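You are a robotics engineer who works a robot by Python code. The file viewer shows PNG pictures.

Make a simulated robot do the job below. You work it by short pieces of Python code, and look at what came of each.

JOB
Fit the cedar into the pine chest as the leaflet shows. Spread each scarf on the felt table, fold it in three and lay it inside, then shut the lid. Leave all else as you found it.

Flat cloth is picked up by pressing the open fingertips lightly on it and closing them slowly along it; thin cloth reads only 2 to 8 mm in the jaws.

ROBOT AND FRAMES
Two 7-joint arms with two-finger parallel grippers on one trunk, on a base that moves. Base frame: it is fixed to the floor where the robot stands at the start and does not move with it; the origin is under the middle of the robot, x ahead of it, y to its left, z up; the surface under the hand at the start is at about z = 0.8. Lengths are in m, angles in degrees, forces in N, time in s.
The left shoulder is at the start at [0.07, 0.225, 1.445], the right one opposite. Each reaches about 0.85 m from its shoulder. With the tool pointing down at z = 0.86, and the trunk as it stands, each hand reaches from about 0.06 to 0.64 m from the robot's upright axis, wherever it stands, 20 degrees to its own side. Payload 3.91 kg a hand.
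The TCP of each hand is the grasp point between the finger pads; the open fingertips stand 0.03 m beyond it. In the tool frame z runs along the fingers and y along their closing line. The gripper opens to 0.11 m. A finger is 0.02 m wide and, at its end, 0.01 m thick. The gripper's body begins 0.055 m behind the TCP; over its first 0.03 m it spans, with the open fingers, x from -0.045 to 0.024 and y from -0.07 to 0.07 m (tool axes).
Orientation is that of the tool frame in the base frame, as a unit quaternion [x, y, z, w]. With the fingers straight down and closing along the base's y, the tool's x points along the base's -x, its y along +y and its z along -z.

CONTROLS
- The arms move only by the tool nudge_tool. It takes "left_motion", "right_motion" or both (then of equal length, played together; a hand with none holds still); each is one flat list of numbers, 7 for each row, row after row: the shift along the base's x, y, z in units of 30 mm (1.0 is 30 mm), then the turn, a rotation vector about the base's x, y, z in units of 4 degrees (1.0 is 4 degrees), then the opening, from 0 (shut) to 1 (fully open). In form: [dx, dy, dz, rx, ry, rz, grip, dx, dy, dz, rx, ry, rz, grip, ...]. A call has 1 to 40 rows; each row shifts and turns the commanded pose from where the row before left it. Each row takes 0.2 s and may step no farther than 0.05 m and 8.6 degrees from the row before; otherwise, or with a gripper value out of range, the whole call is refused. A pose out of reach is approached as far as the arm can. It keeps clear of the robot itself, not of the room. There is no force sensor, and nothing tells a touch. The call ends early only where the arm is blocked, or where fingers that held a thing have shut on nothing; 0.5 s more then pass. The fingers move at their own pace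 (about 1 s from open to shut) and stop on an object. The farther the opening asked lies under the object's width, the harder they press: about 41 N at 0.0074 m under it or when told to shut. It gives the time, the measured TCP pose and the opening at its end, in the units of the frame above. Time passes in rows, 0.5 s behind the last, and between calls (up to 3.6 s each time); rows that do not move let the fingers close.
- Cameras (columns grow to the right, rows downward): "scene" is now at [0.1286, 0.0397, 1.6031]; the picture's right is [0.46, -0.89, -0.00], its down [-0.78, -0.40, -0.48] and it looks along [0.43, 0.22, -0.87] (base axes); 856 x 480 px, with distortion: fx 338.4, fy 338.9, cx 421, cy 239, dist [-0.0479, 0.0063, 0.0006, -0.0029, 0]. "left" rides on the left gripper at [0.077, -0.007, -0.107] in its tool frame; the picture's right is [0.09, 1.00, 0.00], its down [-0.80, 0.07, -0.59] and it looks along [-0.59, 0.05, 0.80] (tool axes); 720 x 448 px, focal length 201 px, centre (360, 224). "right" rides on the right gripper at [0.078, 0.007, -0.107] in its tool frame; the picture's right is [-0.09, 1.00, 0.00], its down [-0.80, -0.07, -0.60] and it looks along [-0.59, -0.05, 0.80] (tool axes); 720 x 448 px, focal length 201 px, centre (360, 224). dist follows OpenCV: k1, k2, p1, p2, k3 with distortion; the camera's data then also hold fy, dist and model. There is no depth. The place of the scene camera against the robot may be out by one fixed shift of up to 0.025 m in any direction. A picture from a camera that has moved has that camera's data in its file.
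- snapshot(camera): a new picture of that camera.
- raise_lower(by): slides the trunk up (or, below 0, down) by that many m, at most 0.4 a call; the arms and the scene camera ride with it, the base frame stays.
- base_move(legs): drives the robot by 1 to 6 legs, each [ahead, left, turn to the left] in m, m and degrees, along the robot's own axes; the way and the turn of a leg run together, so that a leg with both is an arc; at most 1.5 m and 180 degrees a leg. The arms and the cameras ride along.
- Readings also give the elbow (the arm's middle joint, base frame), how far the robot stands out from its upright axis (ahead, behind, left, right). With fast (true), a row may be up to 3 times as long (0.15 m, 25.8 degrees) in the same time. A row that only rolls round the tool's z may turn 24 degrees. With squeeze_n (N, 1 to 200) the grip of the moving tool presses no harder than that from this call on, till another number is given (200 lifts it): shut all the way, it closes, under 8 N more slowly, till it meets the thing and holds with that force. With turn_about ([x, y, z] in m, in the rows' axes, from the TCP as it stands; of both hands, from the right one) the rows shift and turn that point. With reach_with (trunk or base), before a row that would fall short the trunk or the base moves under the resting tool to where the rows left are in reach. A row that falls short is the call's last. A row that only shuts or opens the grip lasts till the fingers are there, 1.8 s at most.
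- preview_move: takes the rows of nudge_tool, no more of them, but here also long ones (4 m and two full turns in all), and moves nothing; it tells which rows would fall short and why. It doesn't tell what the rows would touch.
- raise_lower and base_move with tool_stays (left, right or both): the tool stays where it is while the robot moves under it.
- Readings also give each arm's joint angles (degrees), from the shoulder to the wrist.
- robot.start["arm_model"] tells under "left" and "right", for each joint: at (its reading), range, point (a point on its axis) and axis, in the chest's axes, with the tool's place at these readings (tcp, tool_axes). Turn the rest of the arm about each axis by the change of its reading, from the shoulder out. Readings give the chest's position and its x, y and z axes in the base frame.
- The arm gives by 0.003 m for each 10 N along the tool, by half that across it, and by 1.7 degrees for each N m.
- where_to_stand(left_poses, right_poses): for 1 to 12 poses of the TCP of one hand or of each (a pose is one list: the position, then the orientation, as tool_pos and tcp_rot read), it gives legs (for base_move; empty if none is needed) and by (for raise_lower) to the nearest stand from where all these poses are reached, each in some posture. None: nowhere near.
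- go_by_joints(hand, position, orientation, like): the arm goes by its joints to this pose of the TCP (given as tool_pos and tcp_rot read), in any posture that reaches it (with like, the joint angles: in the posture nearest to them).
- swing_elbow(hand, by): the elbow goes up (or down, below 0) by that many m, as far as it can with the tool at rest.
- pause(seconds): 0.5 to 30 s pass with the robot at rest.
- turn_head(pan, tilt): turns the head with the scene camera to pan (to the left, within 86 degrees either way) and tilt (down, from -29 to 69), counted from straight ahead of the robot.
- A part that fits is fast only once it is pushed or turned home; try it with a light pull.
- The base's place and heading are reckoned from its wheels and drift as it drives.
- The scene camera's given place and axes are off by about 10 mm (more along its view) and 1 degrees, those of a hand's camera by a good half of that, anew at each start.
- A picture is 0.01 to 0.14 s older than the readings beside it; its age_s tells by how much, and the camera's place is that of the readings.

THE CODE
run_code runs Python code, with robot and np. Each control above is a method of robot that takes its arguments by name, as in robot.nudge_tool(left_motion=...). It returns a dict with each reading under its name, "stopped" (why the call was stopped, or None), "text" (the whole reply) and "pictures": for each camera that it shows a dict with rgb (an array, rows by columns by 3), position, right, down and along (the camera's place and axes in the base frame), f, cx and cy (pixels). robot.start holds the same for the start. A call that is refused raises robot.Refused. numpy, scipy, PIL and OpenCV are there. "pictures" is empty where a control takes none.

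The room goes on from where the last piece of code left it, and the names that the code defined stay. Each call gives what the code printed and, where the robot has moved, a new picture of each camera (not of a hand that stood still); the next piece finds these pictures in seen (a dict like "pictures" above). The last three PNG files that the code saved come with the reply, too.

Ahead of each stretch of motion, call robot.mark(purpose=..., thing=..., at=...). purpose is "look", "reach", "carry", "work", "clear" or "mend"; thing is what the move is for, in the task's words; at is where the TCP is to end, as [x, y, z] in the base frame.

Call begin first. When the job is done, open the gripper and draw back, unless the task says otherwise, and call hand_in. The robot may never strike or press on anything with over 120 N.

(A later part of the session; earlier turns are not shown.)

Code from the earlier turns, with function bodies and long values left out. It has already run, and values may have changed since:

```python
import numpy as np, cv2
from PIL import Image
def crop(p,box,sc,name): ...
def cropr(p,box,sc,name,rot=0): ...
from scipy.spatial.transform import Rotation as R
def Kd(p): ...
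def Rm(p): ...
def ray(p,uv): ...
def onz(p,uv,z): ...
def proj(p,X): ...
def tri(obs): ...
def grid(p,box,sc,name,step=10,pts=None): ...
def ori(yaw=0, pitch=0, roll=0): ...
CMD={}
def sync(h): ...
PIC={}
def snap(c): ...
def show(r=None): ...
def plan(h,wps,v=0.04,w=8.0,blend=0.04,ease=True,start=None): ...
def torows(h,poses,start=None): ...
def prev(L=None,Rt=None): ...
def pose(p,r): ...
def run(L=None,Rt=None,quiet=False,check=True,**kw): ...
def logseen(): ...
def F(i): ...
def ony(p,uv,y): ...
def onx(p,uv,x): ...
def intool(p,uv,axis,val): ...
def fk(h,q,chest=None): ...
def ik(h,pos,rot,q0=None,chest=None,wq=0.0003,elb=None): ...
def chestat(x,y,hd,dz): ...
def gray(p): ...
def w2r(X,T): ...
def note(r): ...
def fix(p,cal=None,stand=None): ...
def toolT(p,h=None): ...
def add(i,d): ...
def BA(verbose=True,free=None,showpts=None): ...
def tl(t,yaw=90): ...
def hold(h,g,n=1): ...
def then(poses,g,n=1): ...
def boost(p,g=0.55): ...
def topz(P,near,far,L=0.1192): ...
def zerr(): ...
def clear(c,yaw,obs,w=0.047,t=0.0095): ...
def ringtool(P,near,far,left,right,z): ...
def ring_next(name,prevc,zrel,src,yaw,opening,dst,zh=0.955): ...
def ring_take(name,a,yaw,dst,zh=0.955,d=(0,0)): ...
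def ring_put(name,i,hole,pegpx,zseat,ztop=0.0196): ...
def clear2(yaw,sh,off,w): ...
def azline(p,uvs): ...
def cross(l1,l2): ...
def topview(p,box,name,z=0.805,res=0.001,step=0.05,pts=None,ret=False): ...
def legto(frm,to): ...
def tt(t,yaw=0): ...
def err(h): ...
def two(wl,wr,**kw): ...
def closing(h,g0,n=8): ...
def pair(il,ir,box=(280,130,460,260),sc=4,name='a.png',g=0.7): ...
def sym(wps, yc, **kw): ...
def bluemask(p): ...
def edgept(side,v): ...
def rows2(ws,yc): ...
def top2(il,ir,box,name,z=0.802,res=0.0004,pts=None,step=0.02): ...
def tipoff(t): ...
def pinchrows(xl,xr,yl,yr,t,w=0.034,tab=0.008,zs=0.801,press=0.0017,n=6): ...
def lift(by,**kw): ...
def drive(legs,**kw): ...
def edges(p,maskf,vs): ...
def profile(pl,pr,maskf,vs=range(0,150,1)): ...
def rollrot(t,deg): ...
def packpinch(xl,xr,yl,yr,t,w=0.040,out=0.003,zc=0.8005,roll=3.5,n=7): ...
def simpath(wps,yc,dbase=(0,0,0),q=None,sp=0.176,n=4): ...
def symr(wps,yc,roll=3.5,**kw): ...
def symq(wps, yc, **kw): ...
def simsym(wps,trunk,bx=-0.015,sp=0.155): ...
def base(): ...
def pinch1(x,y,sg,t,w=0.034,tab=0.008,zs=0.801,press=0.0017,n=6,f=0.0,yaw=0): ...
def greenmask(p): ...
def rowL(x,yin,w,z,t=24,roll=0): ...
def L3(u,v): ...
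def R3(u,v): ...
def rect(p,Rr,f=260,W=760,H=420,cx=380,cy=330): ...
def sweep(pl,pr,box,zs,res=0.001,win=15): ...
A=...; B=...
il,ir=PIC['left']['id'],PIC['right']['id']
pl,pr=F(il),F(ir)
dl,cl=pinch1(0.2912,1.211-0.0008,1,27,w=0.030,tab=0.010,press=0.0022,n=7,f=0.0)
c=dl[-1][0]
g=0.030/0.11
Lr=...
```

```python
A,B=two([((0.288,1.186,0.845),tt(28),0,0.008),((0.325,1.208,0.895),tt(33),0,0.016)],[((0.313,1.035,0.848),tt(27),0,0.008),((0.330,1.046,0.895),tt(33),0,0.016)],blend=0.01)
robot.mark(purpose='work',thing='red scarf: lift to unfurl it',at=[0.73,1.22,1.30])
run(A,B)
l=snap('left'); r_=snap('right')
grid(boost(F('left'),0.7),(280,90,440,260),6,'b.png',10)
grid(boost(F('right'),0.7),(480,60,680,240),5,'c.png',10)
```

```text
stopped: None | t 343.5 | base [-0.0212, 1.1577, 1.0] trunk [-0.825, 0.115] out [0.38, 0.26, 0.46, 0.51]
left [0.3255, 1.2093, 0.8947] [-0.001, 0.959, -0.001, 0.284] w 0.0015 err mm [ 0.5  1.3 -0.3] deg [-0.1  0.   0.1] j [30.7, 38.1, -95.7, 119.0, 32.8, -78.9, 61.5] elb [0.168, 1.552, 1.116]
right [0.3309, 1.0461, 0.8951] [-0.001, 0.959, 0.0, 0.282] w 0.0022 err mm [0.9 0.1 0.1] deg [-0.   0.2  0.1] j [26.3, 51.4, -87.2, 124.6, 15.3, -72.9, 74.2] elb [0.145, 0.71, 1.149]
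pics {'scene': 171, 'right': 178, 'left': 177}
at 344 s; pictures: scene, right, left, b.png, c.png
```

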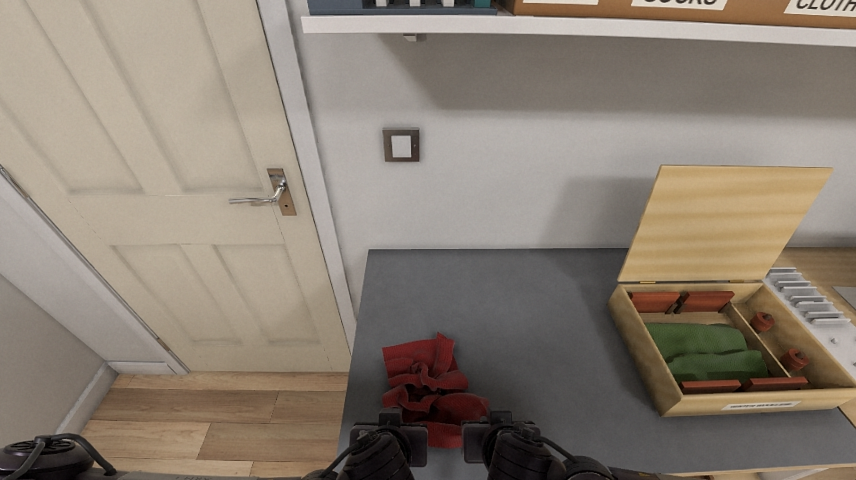

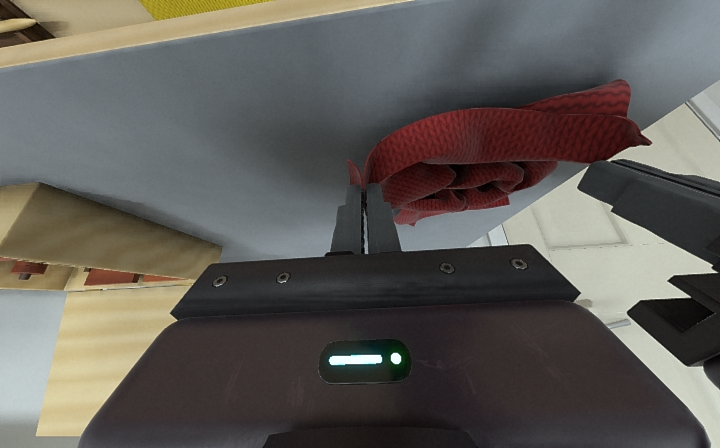

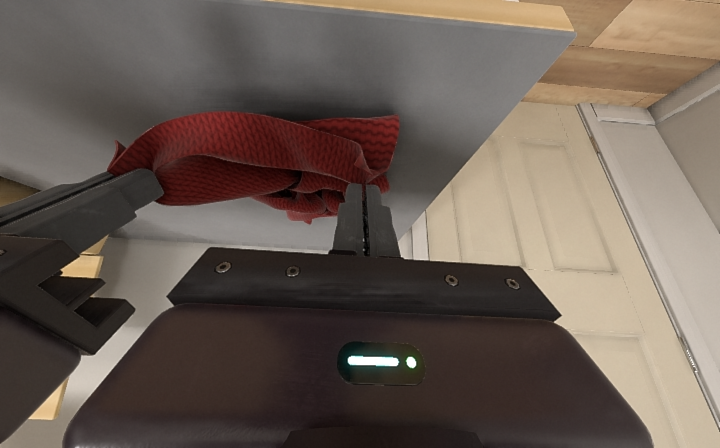

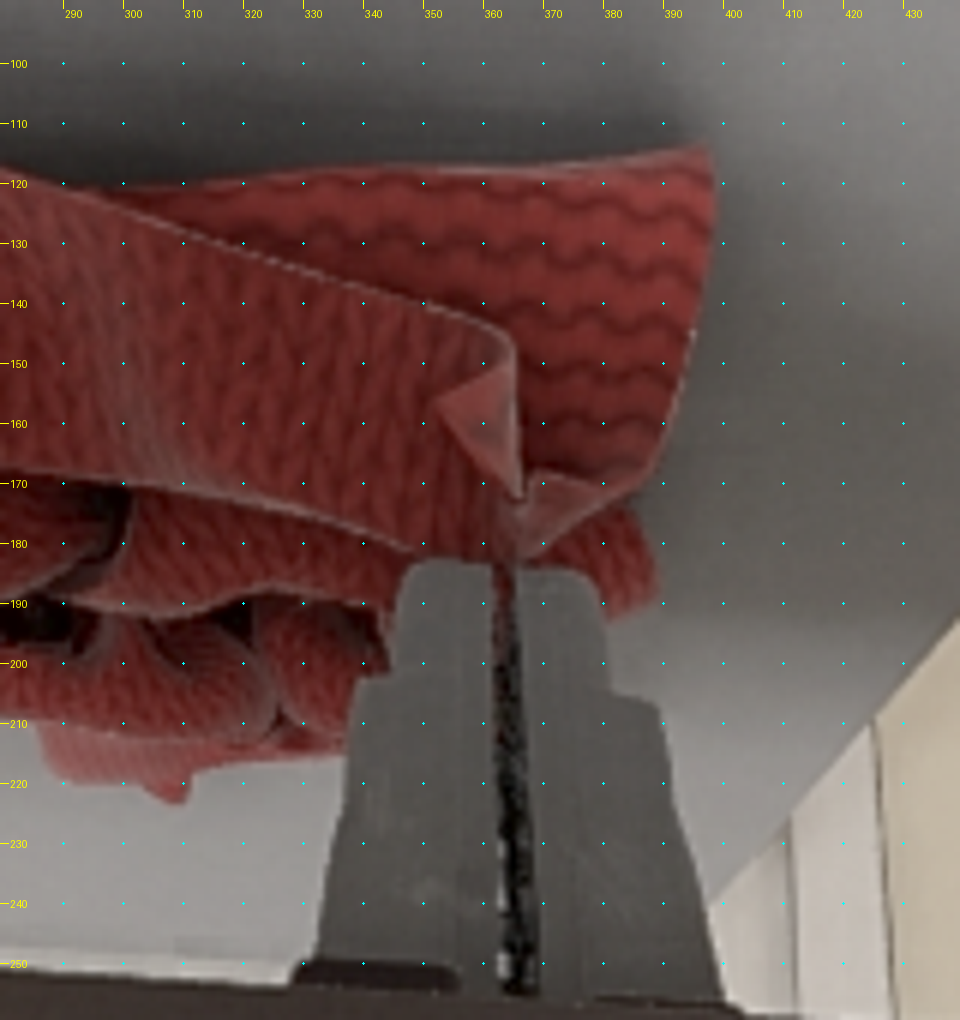

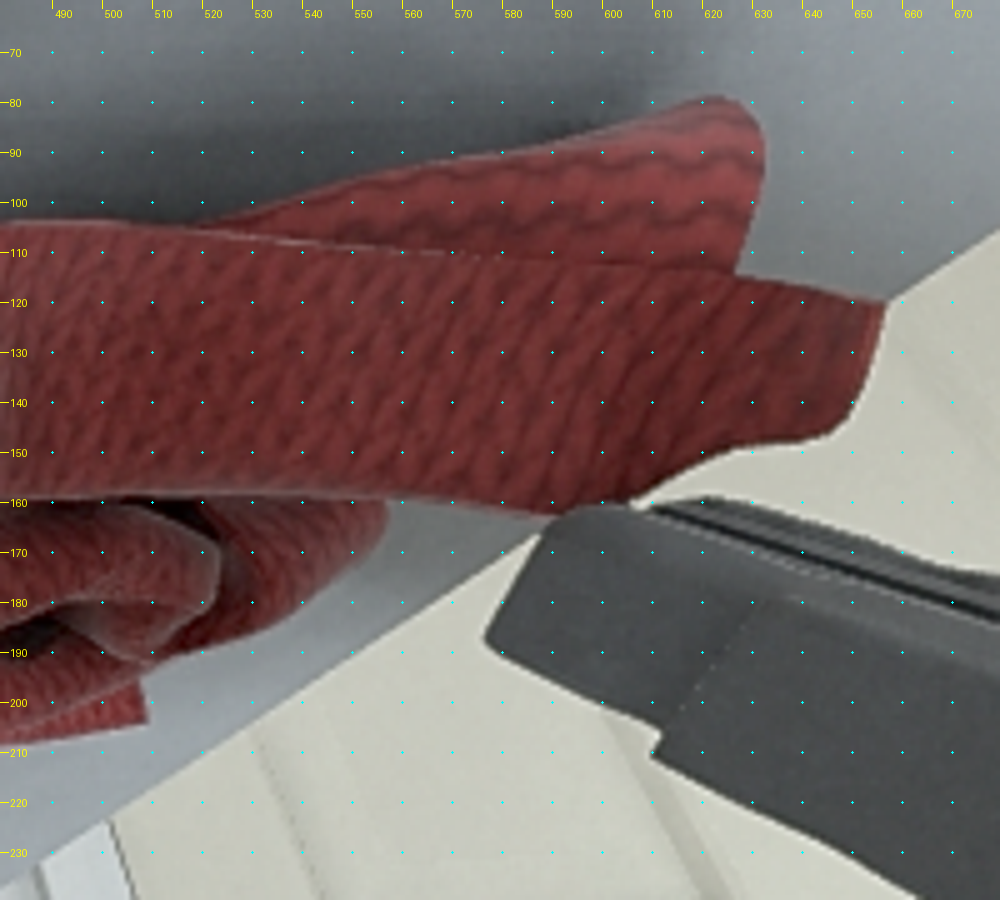

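```python
sp=0.168; yc=1.128
def asym(wps,yc,dl=(0,0,0),**kw):
    return two([((w[0]+dl[0],yc+w[1]/2+dl[1],w[2]+dl[2]),tt(w[3]),w[4])+tuple(w[5:]) for w in wps],[((w[0],yc-w[1]/2,w[2]),tt(w[3]),w[4])+tuple(w[5:]) for w in wps],**kw)
A,B=asym([(0.46,0.166,1.02,46,0,0.024),(0.60,sp,1.19,65,0,0.028),(0.73,sp,1.305,80,0,0.026)],yc,dl=(0,0,-0.006),blend=0.05)
print(len(A),prev(A,B))
run(A,B)
```

```text
24 every row is in reach
!!! STOPPED stopped in row 1 (left hand): the held thing left the tool; the commanded pose is now the measured one
clock: 346.2
left_tool_pos: [0.3302, 1.2089, 0.8994]
left_tcp_rot: [0.0, 0.958, -0.001, 0.287]
left_grip_width: 0.0
left_joint angles: [30.8, 38.1, -94.9, 119.3, 32.5, -79.3, 61.1]
left_elbow: [0.168, 1.552, 1.116]
right_tool_pos: [0.3351, 1.0468, 0.8992]
right_tcp_rot: [-0.002, 0.958, 0.001, 0.286]
right_grip_width: 0.0022
right_joint angles: [25.8, 51.4, -85.8, 124.9, 14.5, -73.1, 74.0]
right_elbow: [0.144, 0.71, 1.148]
left joints allow a turn about the tool's z of: [360.0, -200.0]
right join
stopped: stopped in row 1 (left hand): the held thing left the tool; the commanded pose is now the measured one | t 346.2 | base [-0.0212, 1.1577, 1.0] trunk [-0.825, 0.115] out [0.38, 0.26, 0.46, 0.51]
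left [0.3302, 1.2089, 0.8994] [0.0, 0.958, -0.001, 0.287] w 0.0 err mm [-399.8   -3.1 -399.6] deg [-0.1 46.6 -0.1] j [30.8, 38.1, -94.9, 119.3, 32.5, -79.3, 61.1] elb [0.168, 1.552, 1.116]
right [0.3351, 1.0468, 0.8992] [-0.002, 0.958, 0.001, 0.286] w 0.0022 err mm [-394.9    2.8 -405.8] deg [-0.1 46.8  0.3] j [25.8, 51.4, -85.8, 124.9, 14.5, -73.1, 74.0] elb [0.144, 0.71, 1.148]
pics {'scene': 171, 'right': 180, 'left': 179}
Traceback (most recent call last):
  File "code155", line 7, in <module>
    run(A,B)
    ~~~^^^^^
  File "code8", line 22, in run
    raise RuntimeError('stopped')
RuntimeError: stopped
at 346 s; pictures: scene, right, left
```

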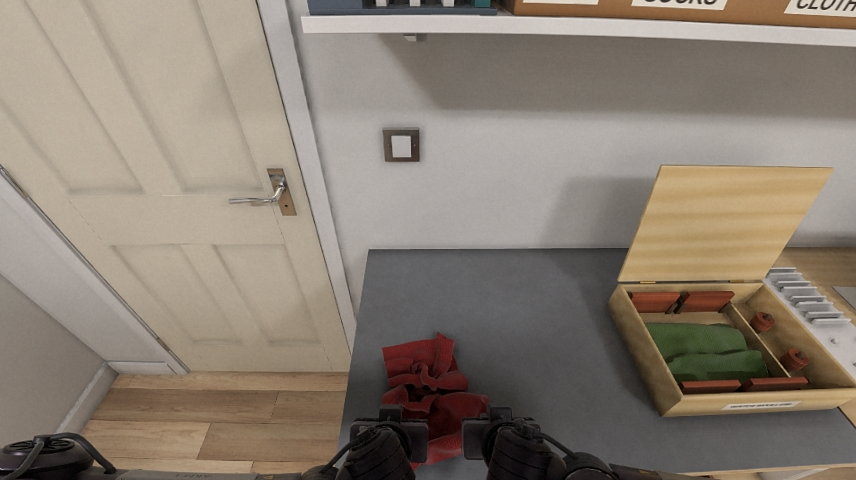

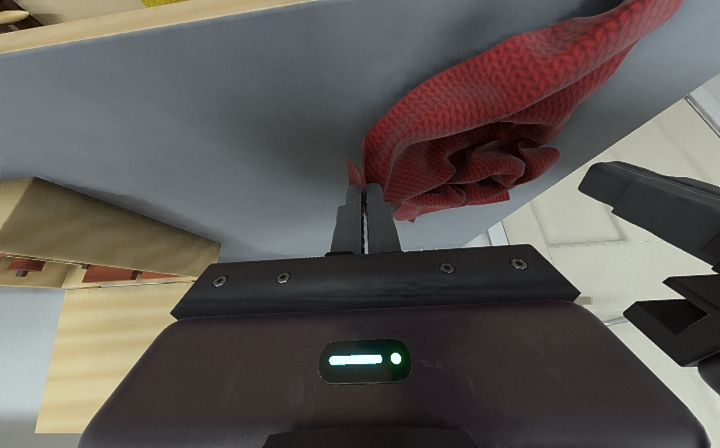

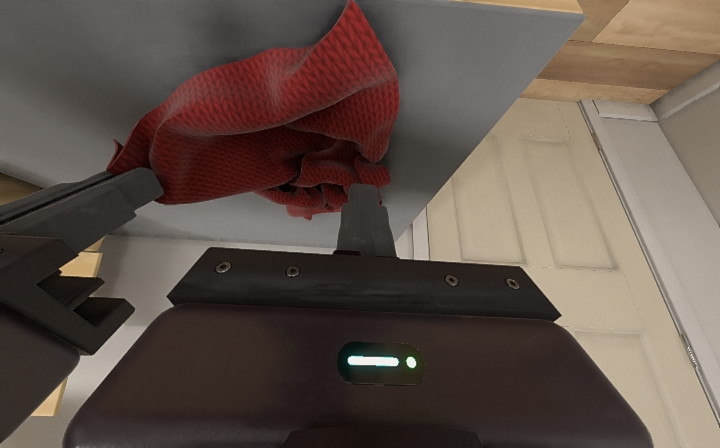

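```python
CMD['left'][2]=0;CMD['right'][2]=0
s=snap('scene'); l=snap('left'); r_=snap('right')
il,ir=PIC['left']['id'],PIC['right']['id']
top2(il,ir,(0.25,0.42,1.01,1.29),'a.png',z=0.801,res=0.00025)
grid(boost(F(il),0.7),(100,0,430,230),4,'b.png',10)
grid(boost(F(ir),0.7),(340,0,720,230),3.5,'c.png',10)
```

```text
at 347 s; pictures: a.png, b.png, c.png
```

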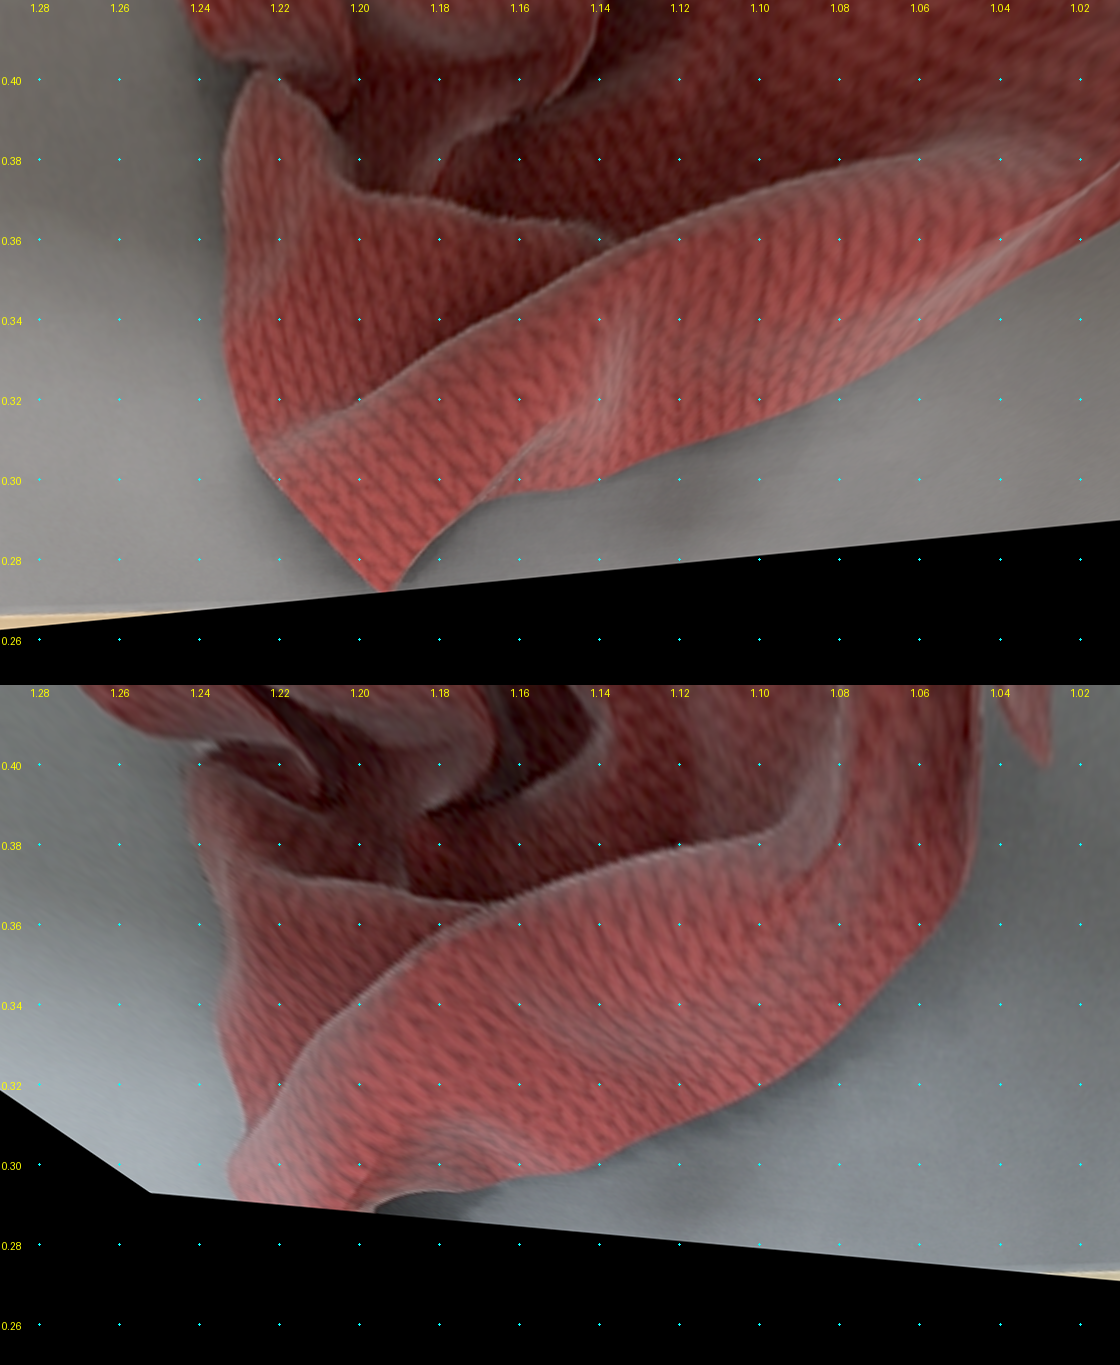

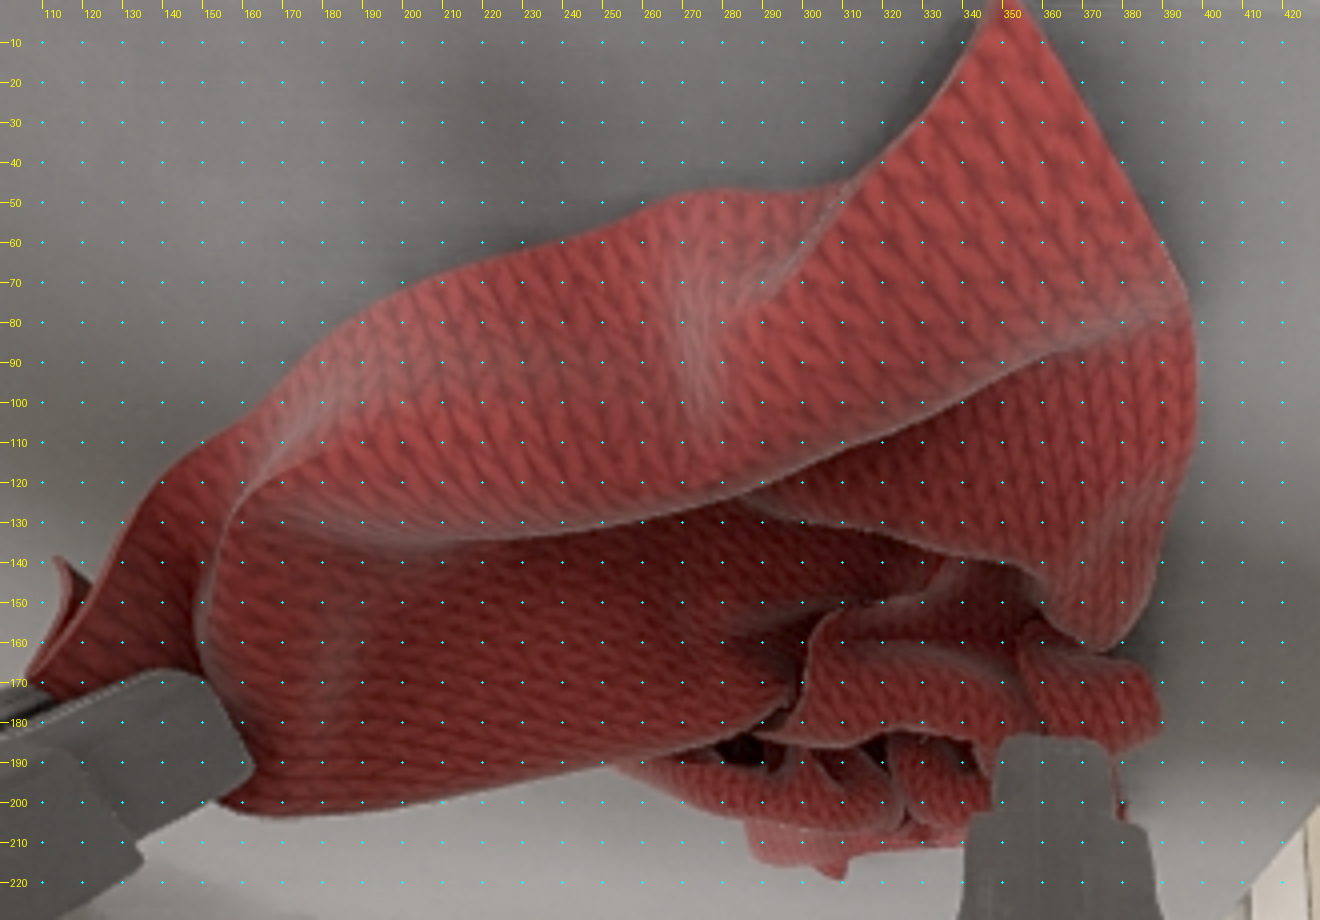

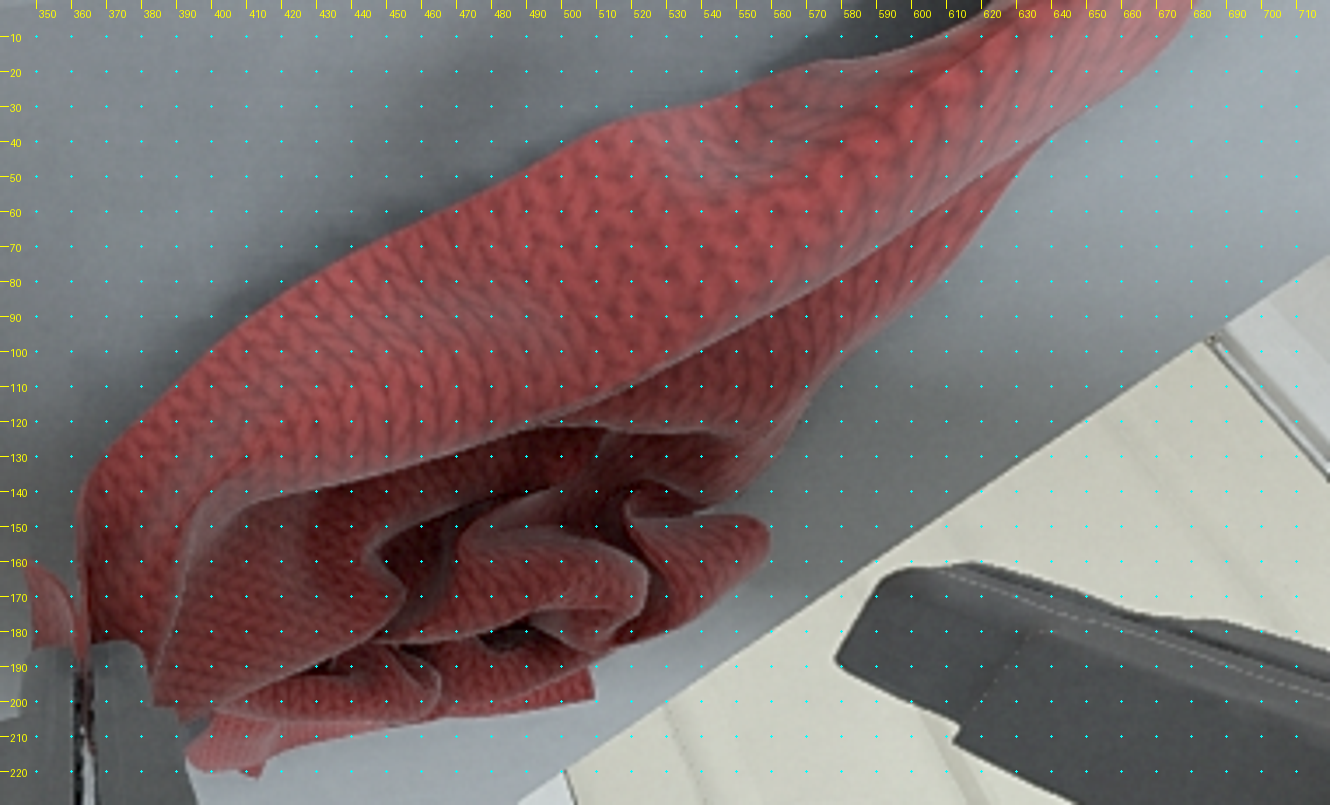

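```python
dl,cl=pinch1(0.301,1.2215,1,27,w=0.040,tab=0.011,press=0.0026,n=8,f=0.0)
c=dl[-1][0]; print(c)
g=0.040/0.11
Lr=[(np.array([0.322,1.205,0.895]),tt(32),g*0.4),(np.array([0.309,1.198,0.884]),tt(30),g*0.8),(c+[0.002,0.002,0.040],tt(28),g),(c+[0,0,0.026],tt(27),g)]+dl+[dl[-1]]
robot.mark(purpose='mend',thing='red scarf: left corner slipped, pinch it again',at=[float(v) for v in c])
run(Lr,None)
l=snap('left'); r_=snap('right')
grid(boost(F('left'),0.7),(280,120,440,260),7,'b.png',10)
grid(boost(F('right'),0.7),(500,0,720,150),5,'c.png',10)
```

```text
[0.2963 1.1905 0.8297]
stopped: None | t 348.4 | base [-0.0212, 1.1577, 1.0] trunk [-0.825, 0.115] out [0.38, 0.26, 0.43, 0.51]
left [0.2953, 1.1888, 0.8331] [-0.001, 0.972, -0.004, 0.236] w 0.04 err mm [-1.  -1.7  3.4] deg [-0.5 -0.3  0. ] j [19.2, 32.5, -89.1, 109.5, 29.3, -74.0, 60.3] elb [0.13, 1.526, 1.081]
right [0.3348, 1.046, 0.8993] [-0.002, 0.958, 0.001, 0.287] w 0.0022 err mm [-0.3 -0.8  0.1] deg [ 0.  -0.1 -0. ] j [25.8, 51.4, -85.7, 124.8, 14.5, -73.0, 74.0] elb [0.144, 0.71, 1.149]
pics {'scene': 181, 'right': 183, 'left': 182}
at 348 s; pictures: scene, left, b.png, c.png
```

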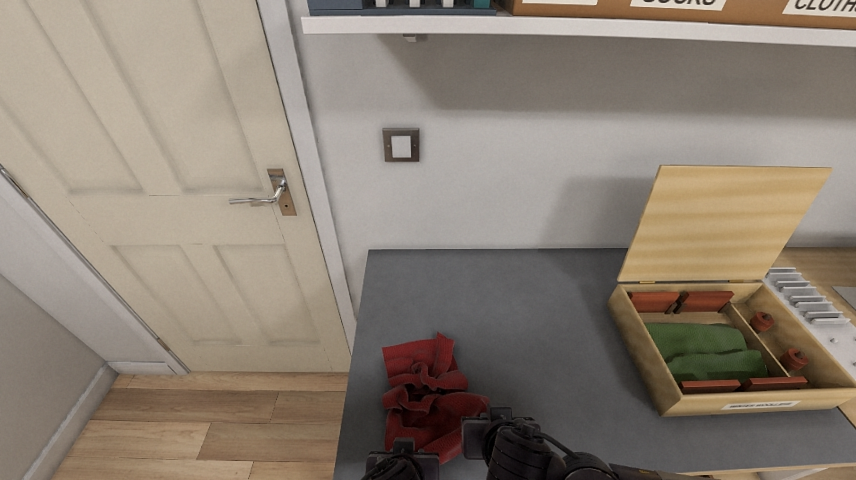

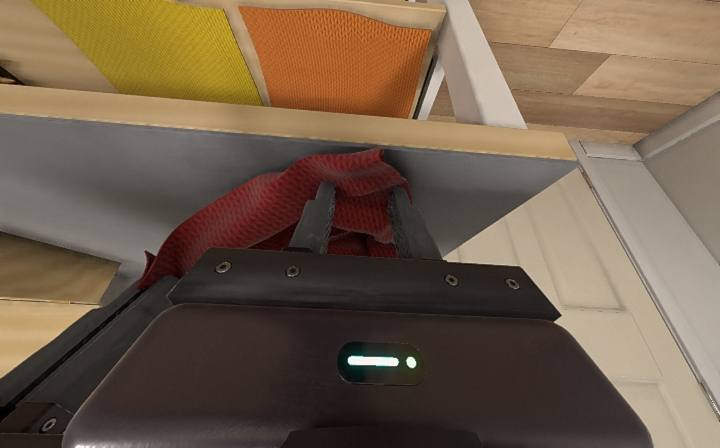

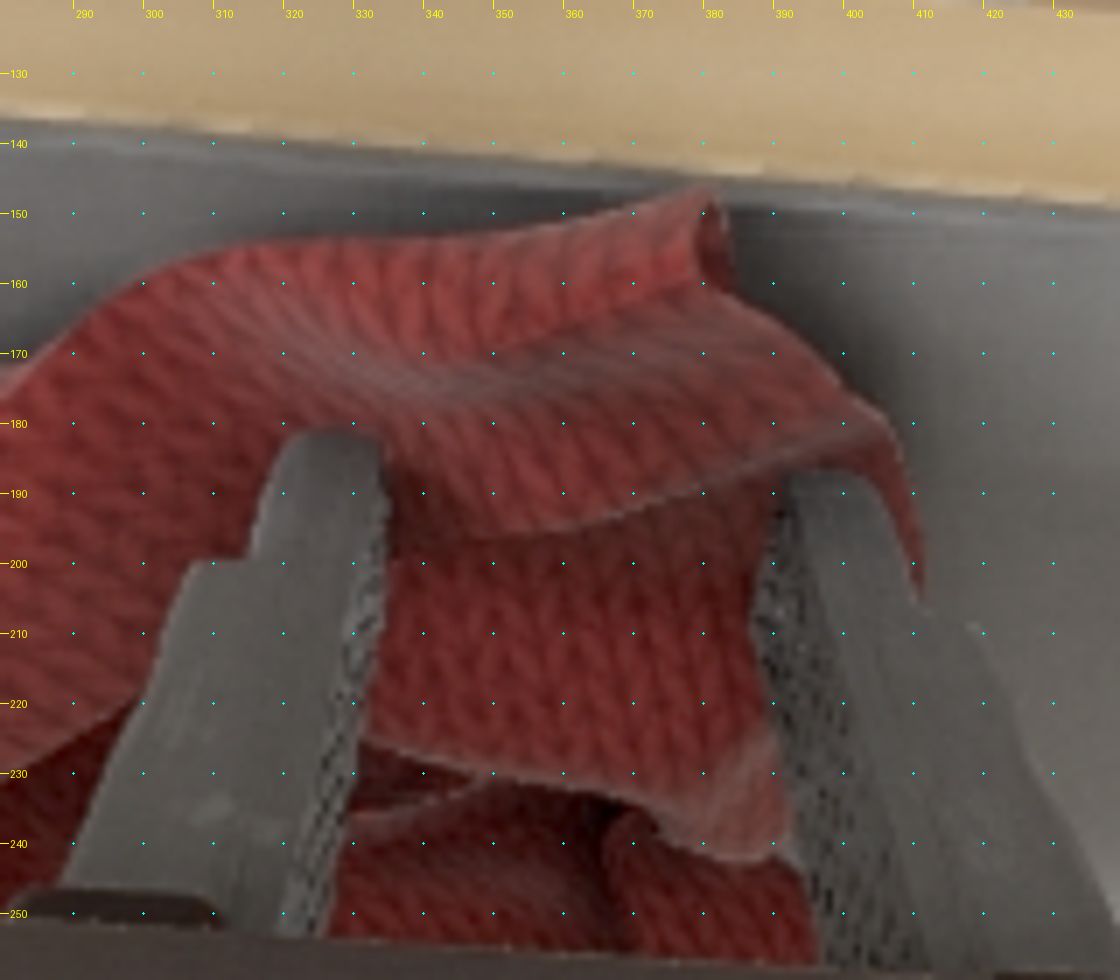

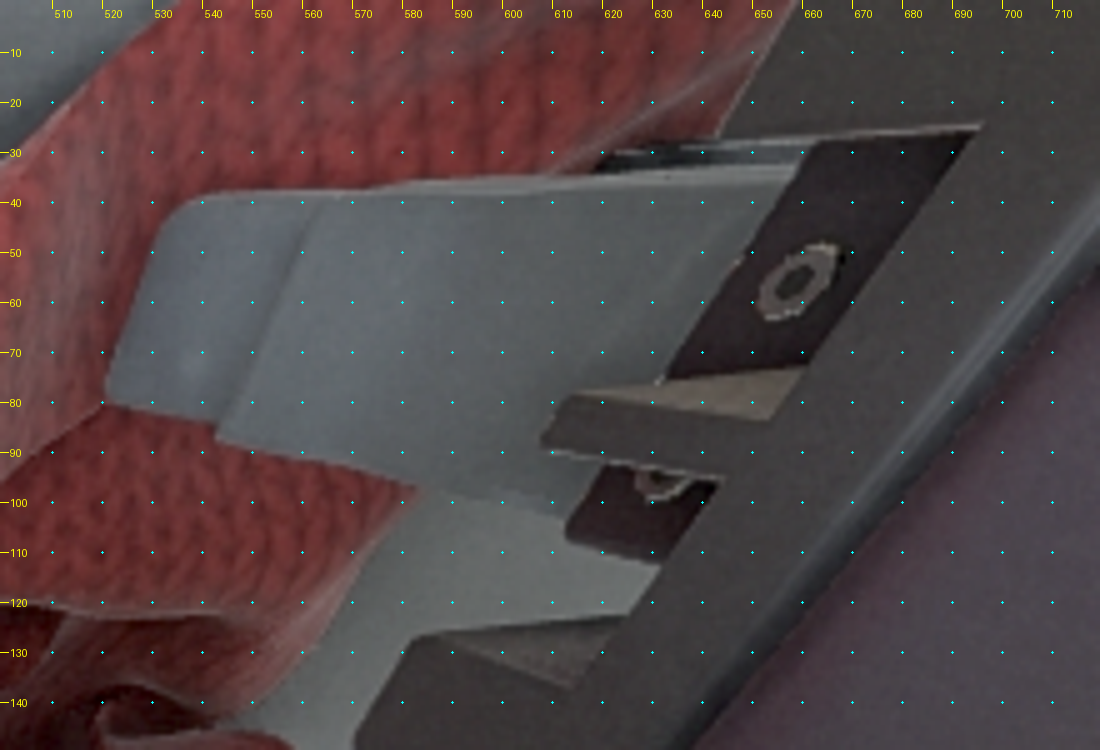

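```python
c=CMD['left'][0].copy()+[0,0,0.0005]
Lr=[(c,tt(27),0.040/0.11*(1-(k+1)/8)) for k in range(8)]; Lr+=[Lr[-1]]
run(Lr,None)
l=snap('left'); r_=snap('right')
grid(boost(F('left'),0.7),(280,120,440,260),7,'b.png',10)
```

```text
stopped: None | t 353.3 | base [-0.0212, 1.1576, 1.0] trunk [-0.825, 0.115] out [0.38, 0.26, 0.43, 0.51]
left [0.2967, 1.1878, 0.8333] [0.001, 0.972, -0.005, 0.237] w 0.0025 err mm [ 0.4 -2.7  3.1] deg [-0.5 -0.4 -0.2] j [19.1, 32.4, -88.8, 109.5, 29.1, -73.9, 60.0] elb [0.13, 1.526, 1.081]
right [0.3343, 1.0472, 0.8987] [-0.002, 0.959, 0.002, 0.285] w 0.0022 err mm [-0.8  0.4 -0.5] deg [0.1 0.1 0. ] j [25.6, 51.3, -85.6, 124.8, 14.3, -72.8, 74.0] elb [0.144, 0.71, 1.148]
pics {'scene': 181, 'right': 185, 'left': 184}
at 353 s; pictures: scene, left, b.png
```

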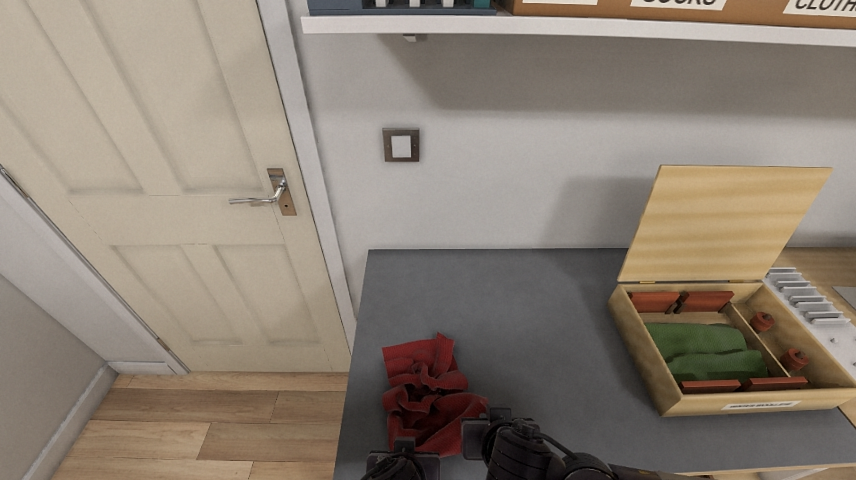

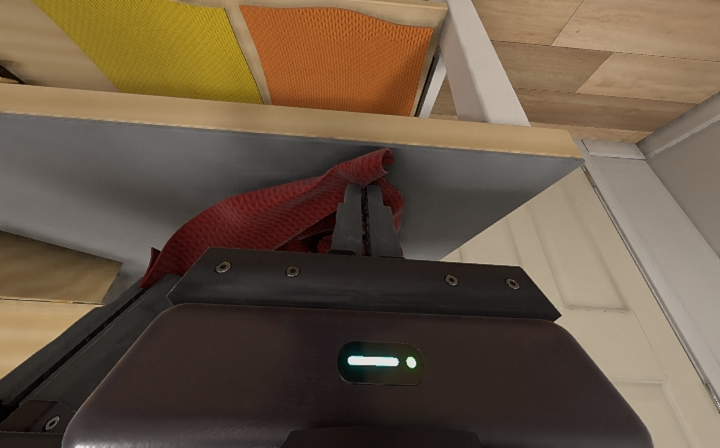

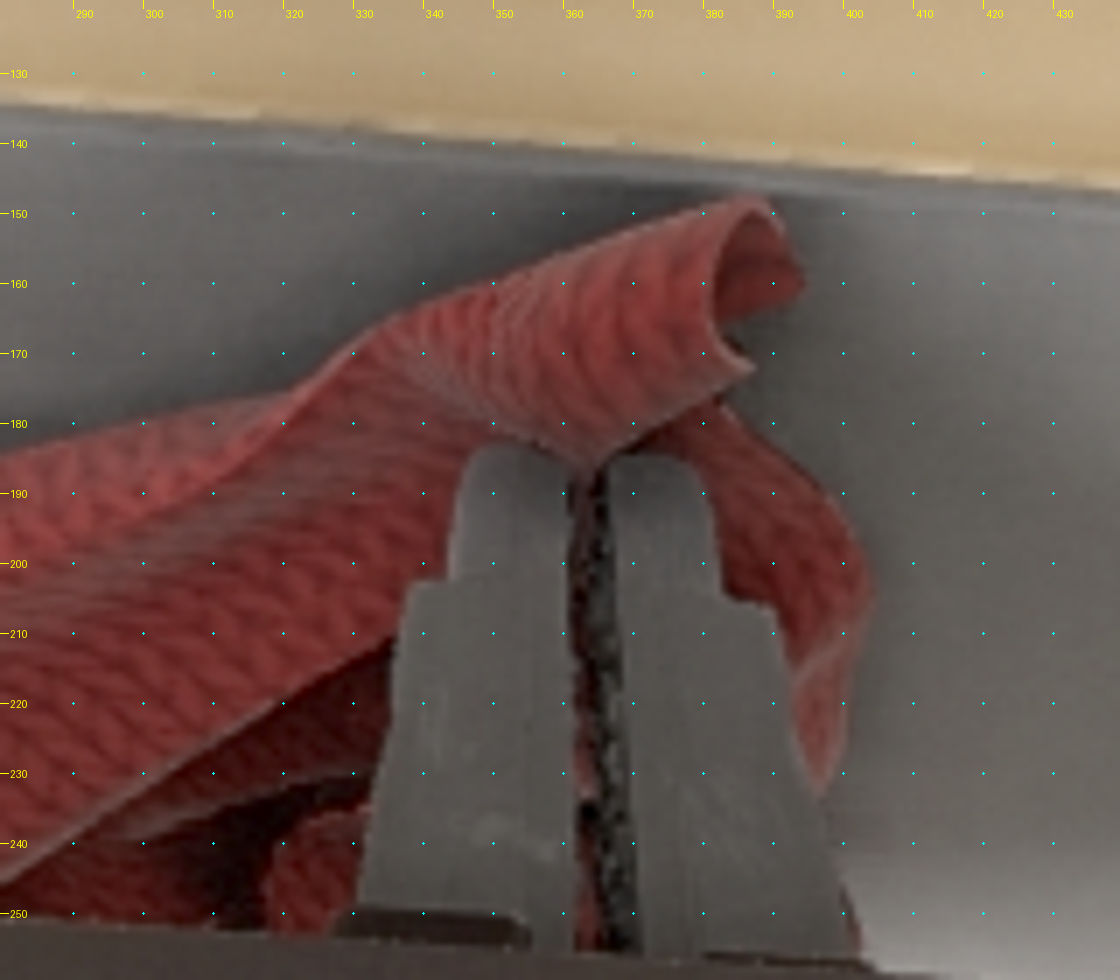

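```python
sp=0.152; yc=1.128
A,B=two([((0.300,1.190,0.850),tt(28),0,0.012),((0.345,yc+sp/2-0.002,0.905),tt(35),0,0.02),((0.46,yc+sp/2,1.005),tt(46),0,0.024),((0.60,yc+sp/2,1.172),tt(65),0,0.028),((0.73,yc+sp/2,1.287),tt(80),0,0.026)],
        [((0.335,1.047,0.900),tt(33.5),0,0.001),((0.355,yc-sp/2-0.002,0.922),tt(36),0,0.009),((0.46,yc-sp/2,1.023),tt(46),0,0.023),((0.60,yc-sp/2,1.19),tt(65),0,0.028),((0.73,yc-sp/2,1.305),tt(80),0,0.026)],blend=0.04)
d=np.array([a[0]-b[0] for a,b in zip(A,B)]); print(len(A),np.round(d[::3],3),np.round(np.linalg.norm(d,axis=1).max(),3),prev(A,B))
```

```text
28 [[-0.038  0.143 -0.064]
 [-0.028  0.147 -0.04 ]
 [-0.022  0.152 -0.031]
 [-0.016  0.152 -0.029]
 [-0.012  0.152 -0.031]
 [-0.009  0.152 -0.029]
 [-0.007  0.152 -0.026]
 [-0.005  0.152 -0.022]
 [-0.003  0.152 -0.02 ]
 [ 0.     0.152 -0.018]] 0.161 every row is in reach
at 353 s; pictures: scene
```

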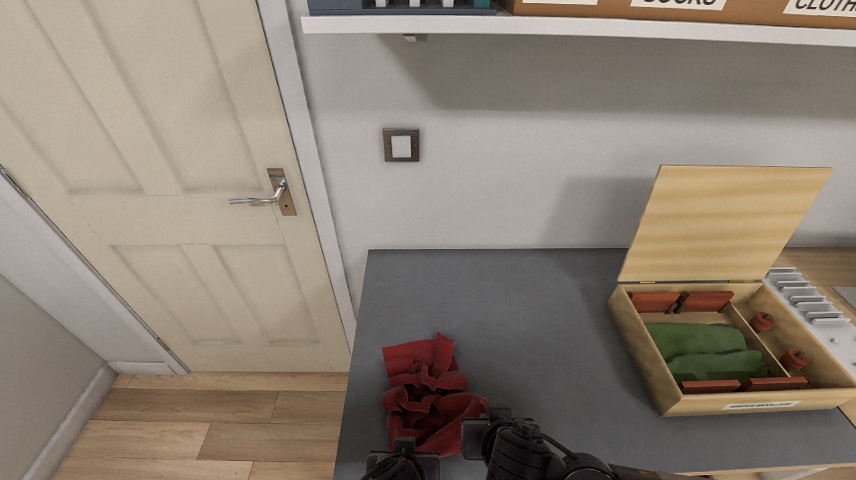

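```python
robot.mark(purpose='work',thing='red scarf: lift to unfurl it',at=[0.73,yc+sp/2,1.287])
run(A,B)
```

```text
stopped: None | t 359.5 | base [-0.0212, 1.1577, 1.0] trunk [-0.825, 0.115] out [0.78, 0.26, 0.36, 0.42]
left [0.7299, 1.2039, 1.2867] [0.001, 0.766, 0.0, 0.643] w 0.0022 err mm [-0.1 -0.1 -0.3] deg [ 0.1 -0.  -0.1] j [58.8, 14.1, -51.6, 82.7, 14.5, -57.0, 39.9] elb [0.303, 1.442, 1.189]
right [0.7295, 1.0519, 1.3051] [0.001, 0.767, -0.001, 0.642] w 0.0022 err mm [-0.5 -0.1  0.1] deg [-0.   0.1 -0.2] j [58.2, 24.1, -46.1, 89.2, 2.0, -57.8, 49.2] elb [0.298, 0.825, 1.195]
pics {'scene': 181, 'right': 187, 'left': 186}
at 360 s; pictures: scene, right, left
```

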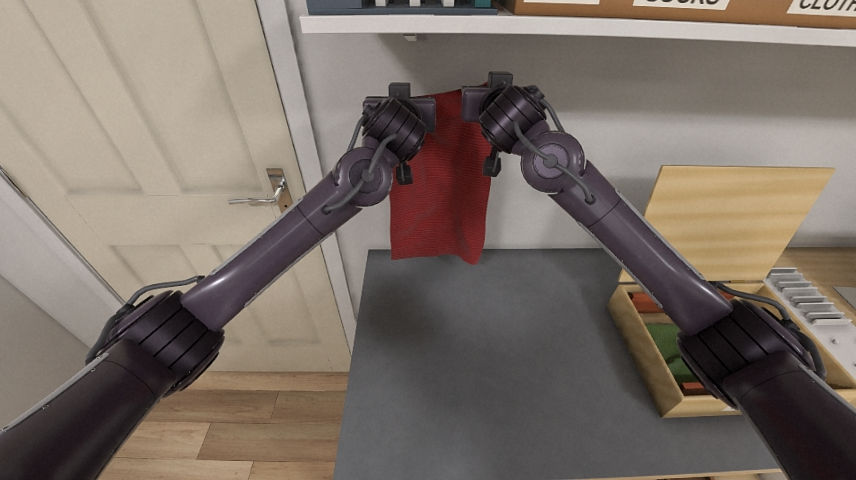

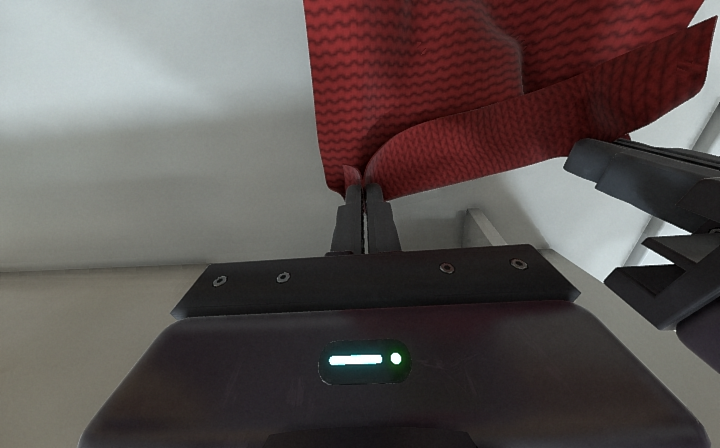

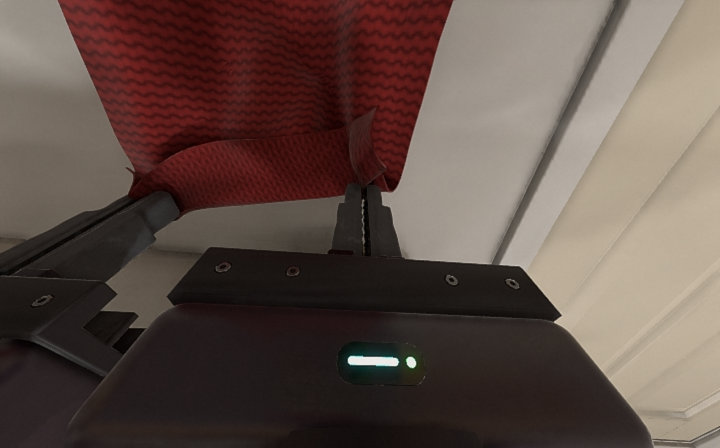

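```python
s=snap('scene'); l=snap('left'); r_=snap('right')
grid(boost(F('scene'),0.7),(350,70,510,290),5,'b.png',10)
Image.fromarray(np.hstack([boost(l,0.6)['rgb'],boost(r_,0.6)['rgb']])).save('lr.png')
```

```text
at 362 s; pictures: b.png, lr.png
```

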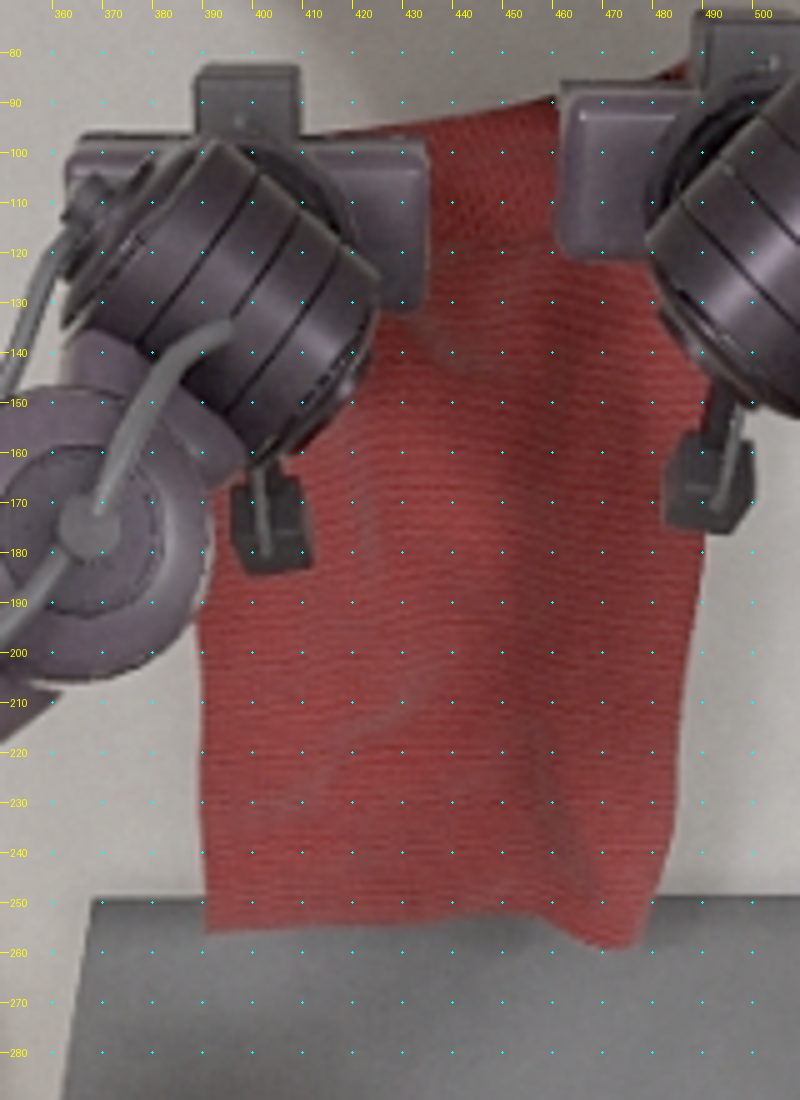

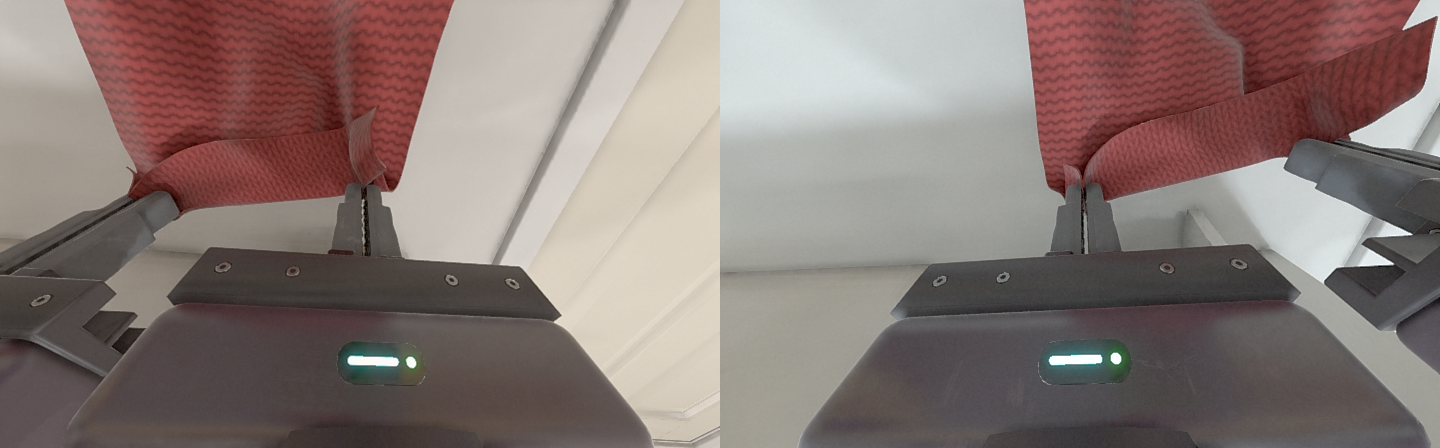

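```python
yl,yr=1.204,1.052
WR=[(0.768,1.278,78,0.016),(0.762,1.243,75,0.016),(0.585,1.085,55,0.024),(0.42,0.938,35,0.024),(0.345,0.866,26,0.02),(0.316,0.843,24,0.013)]
OL=[(0,-0.018,0),(0,-0.018,0),(0.002,-0.018,0),(0.008,-0.014,-10),(0.020,-0.005,-23),(0.024,0,-27)]
def joint_plan(WR,OL,yl,yr,blend=0.03):
    B=plan('right',[((w[0],yr,w[1]),tt(w[2]),0,w[3]) for w in WR],blend=blend)
    # the left hand follows the right one, with an offset that changes along the way
    P=np.array([CMD['right'][0]]+[(w[0],yr,w[1]) for w in WR]); S=np.r_[0,np.cumsum(np.linalg.norm(np.diff(P,axis=0),axis=1))]
    Q=np.array([CMD['right'][0]]+[b[0] for b in B]); s=np.cumsum(np.linalg.norm(np.diff(Q,axis=0),axis=1)); s*=S[-1]/s[-1]
    O=np.array([OL[0]]+list(OL),float); T=[80]+[w[2] for w in WR]; A=[]
    for b,si in zip(B,s):
        dx,dz,yaw=[np.interp(si,S,O[:,k]) for k in range(3)]; t=np.interp(si,S,T)
        A.append((np.array([b[0][0]+dx,yl-0.03*np.sin(np.radians(t))*np.sin(np.radians(yaw))*0.4,b[0][2]+dz]),R.from_euler('z',yaw,degrees=True)*b[1],0))
    return A,B
A,B=joint_plan(WR,OL,yl,yr)
print(len(A),prev(A,B),np.round(A[-1][0],3),np.round(A[-1][1].apply([0,0,1]),2))
robot.mark(purpose='work',thing='red scarf: spread it on the felt table',at=[0.34,yl,0.843])
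run(A,B)
s=snap('scene')
topview(boost(F('scene'),0.7),(0.26,0.88,0.92,1.34),'b.png',z=0.803,res=0.0006,step=0.02)
```

```text
34 every row is in reach [0.34  1.206 0.843] [ 0.36 -0.18 -0.91]
stopped: None | t 369.5 | base [-0.0212, 1.1577, 1.0] trunk [-0.825, 0.115] out [0.39, 0.26, 0.43, 0.49]
left [0.3394, 1.2065, 0.8428] [0.227, 0.952, -0.049, 0.201] w 0.0022 err mm [-0.6  0.3 -0.2] deg [-0.   0.2  0.2] j [-6.2, 27.2, -42.3, 110.9, -14.7, -63.9, 36.9] elb [0.028, 1.505, 1.057]
right [0.3151, 1.0526, 0.8444] [0.001, 0.978, 0.0, 0.208] w 0.0022 err mm [-0.9  0.6  1.4] deg [ 0.  -0.  -0.1] j [3.1, 42.8, -61.8, 117.0, 2.9, -70.6, 67.8] elb [0.076, 0.74, 1.099]
pics {'scene': 188, 'right': 190, 'left': 189}
at 370 s; pictures: scene, right, left, b.png
```

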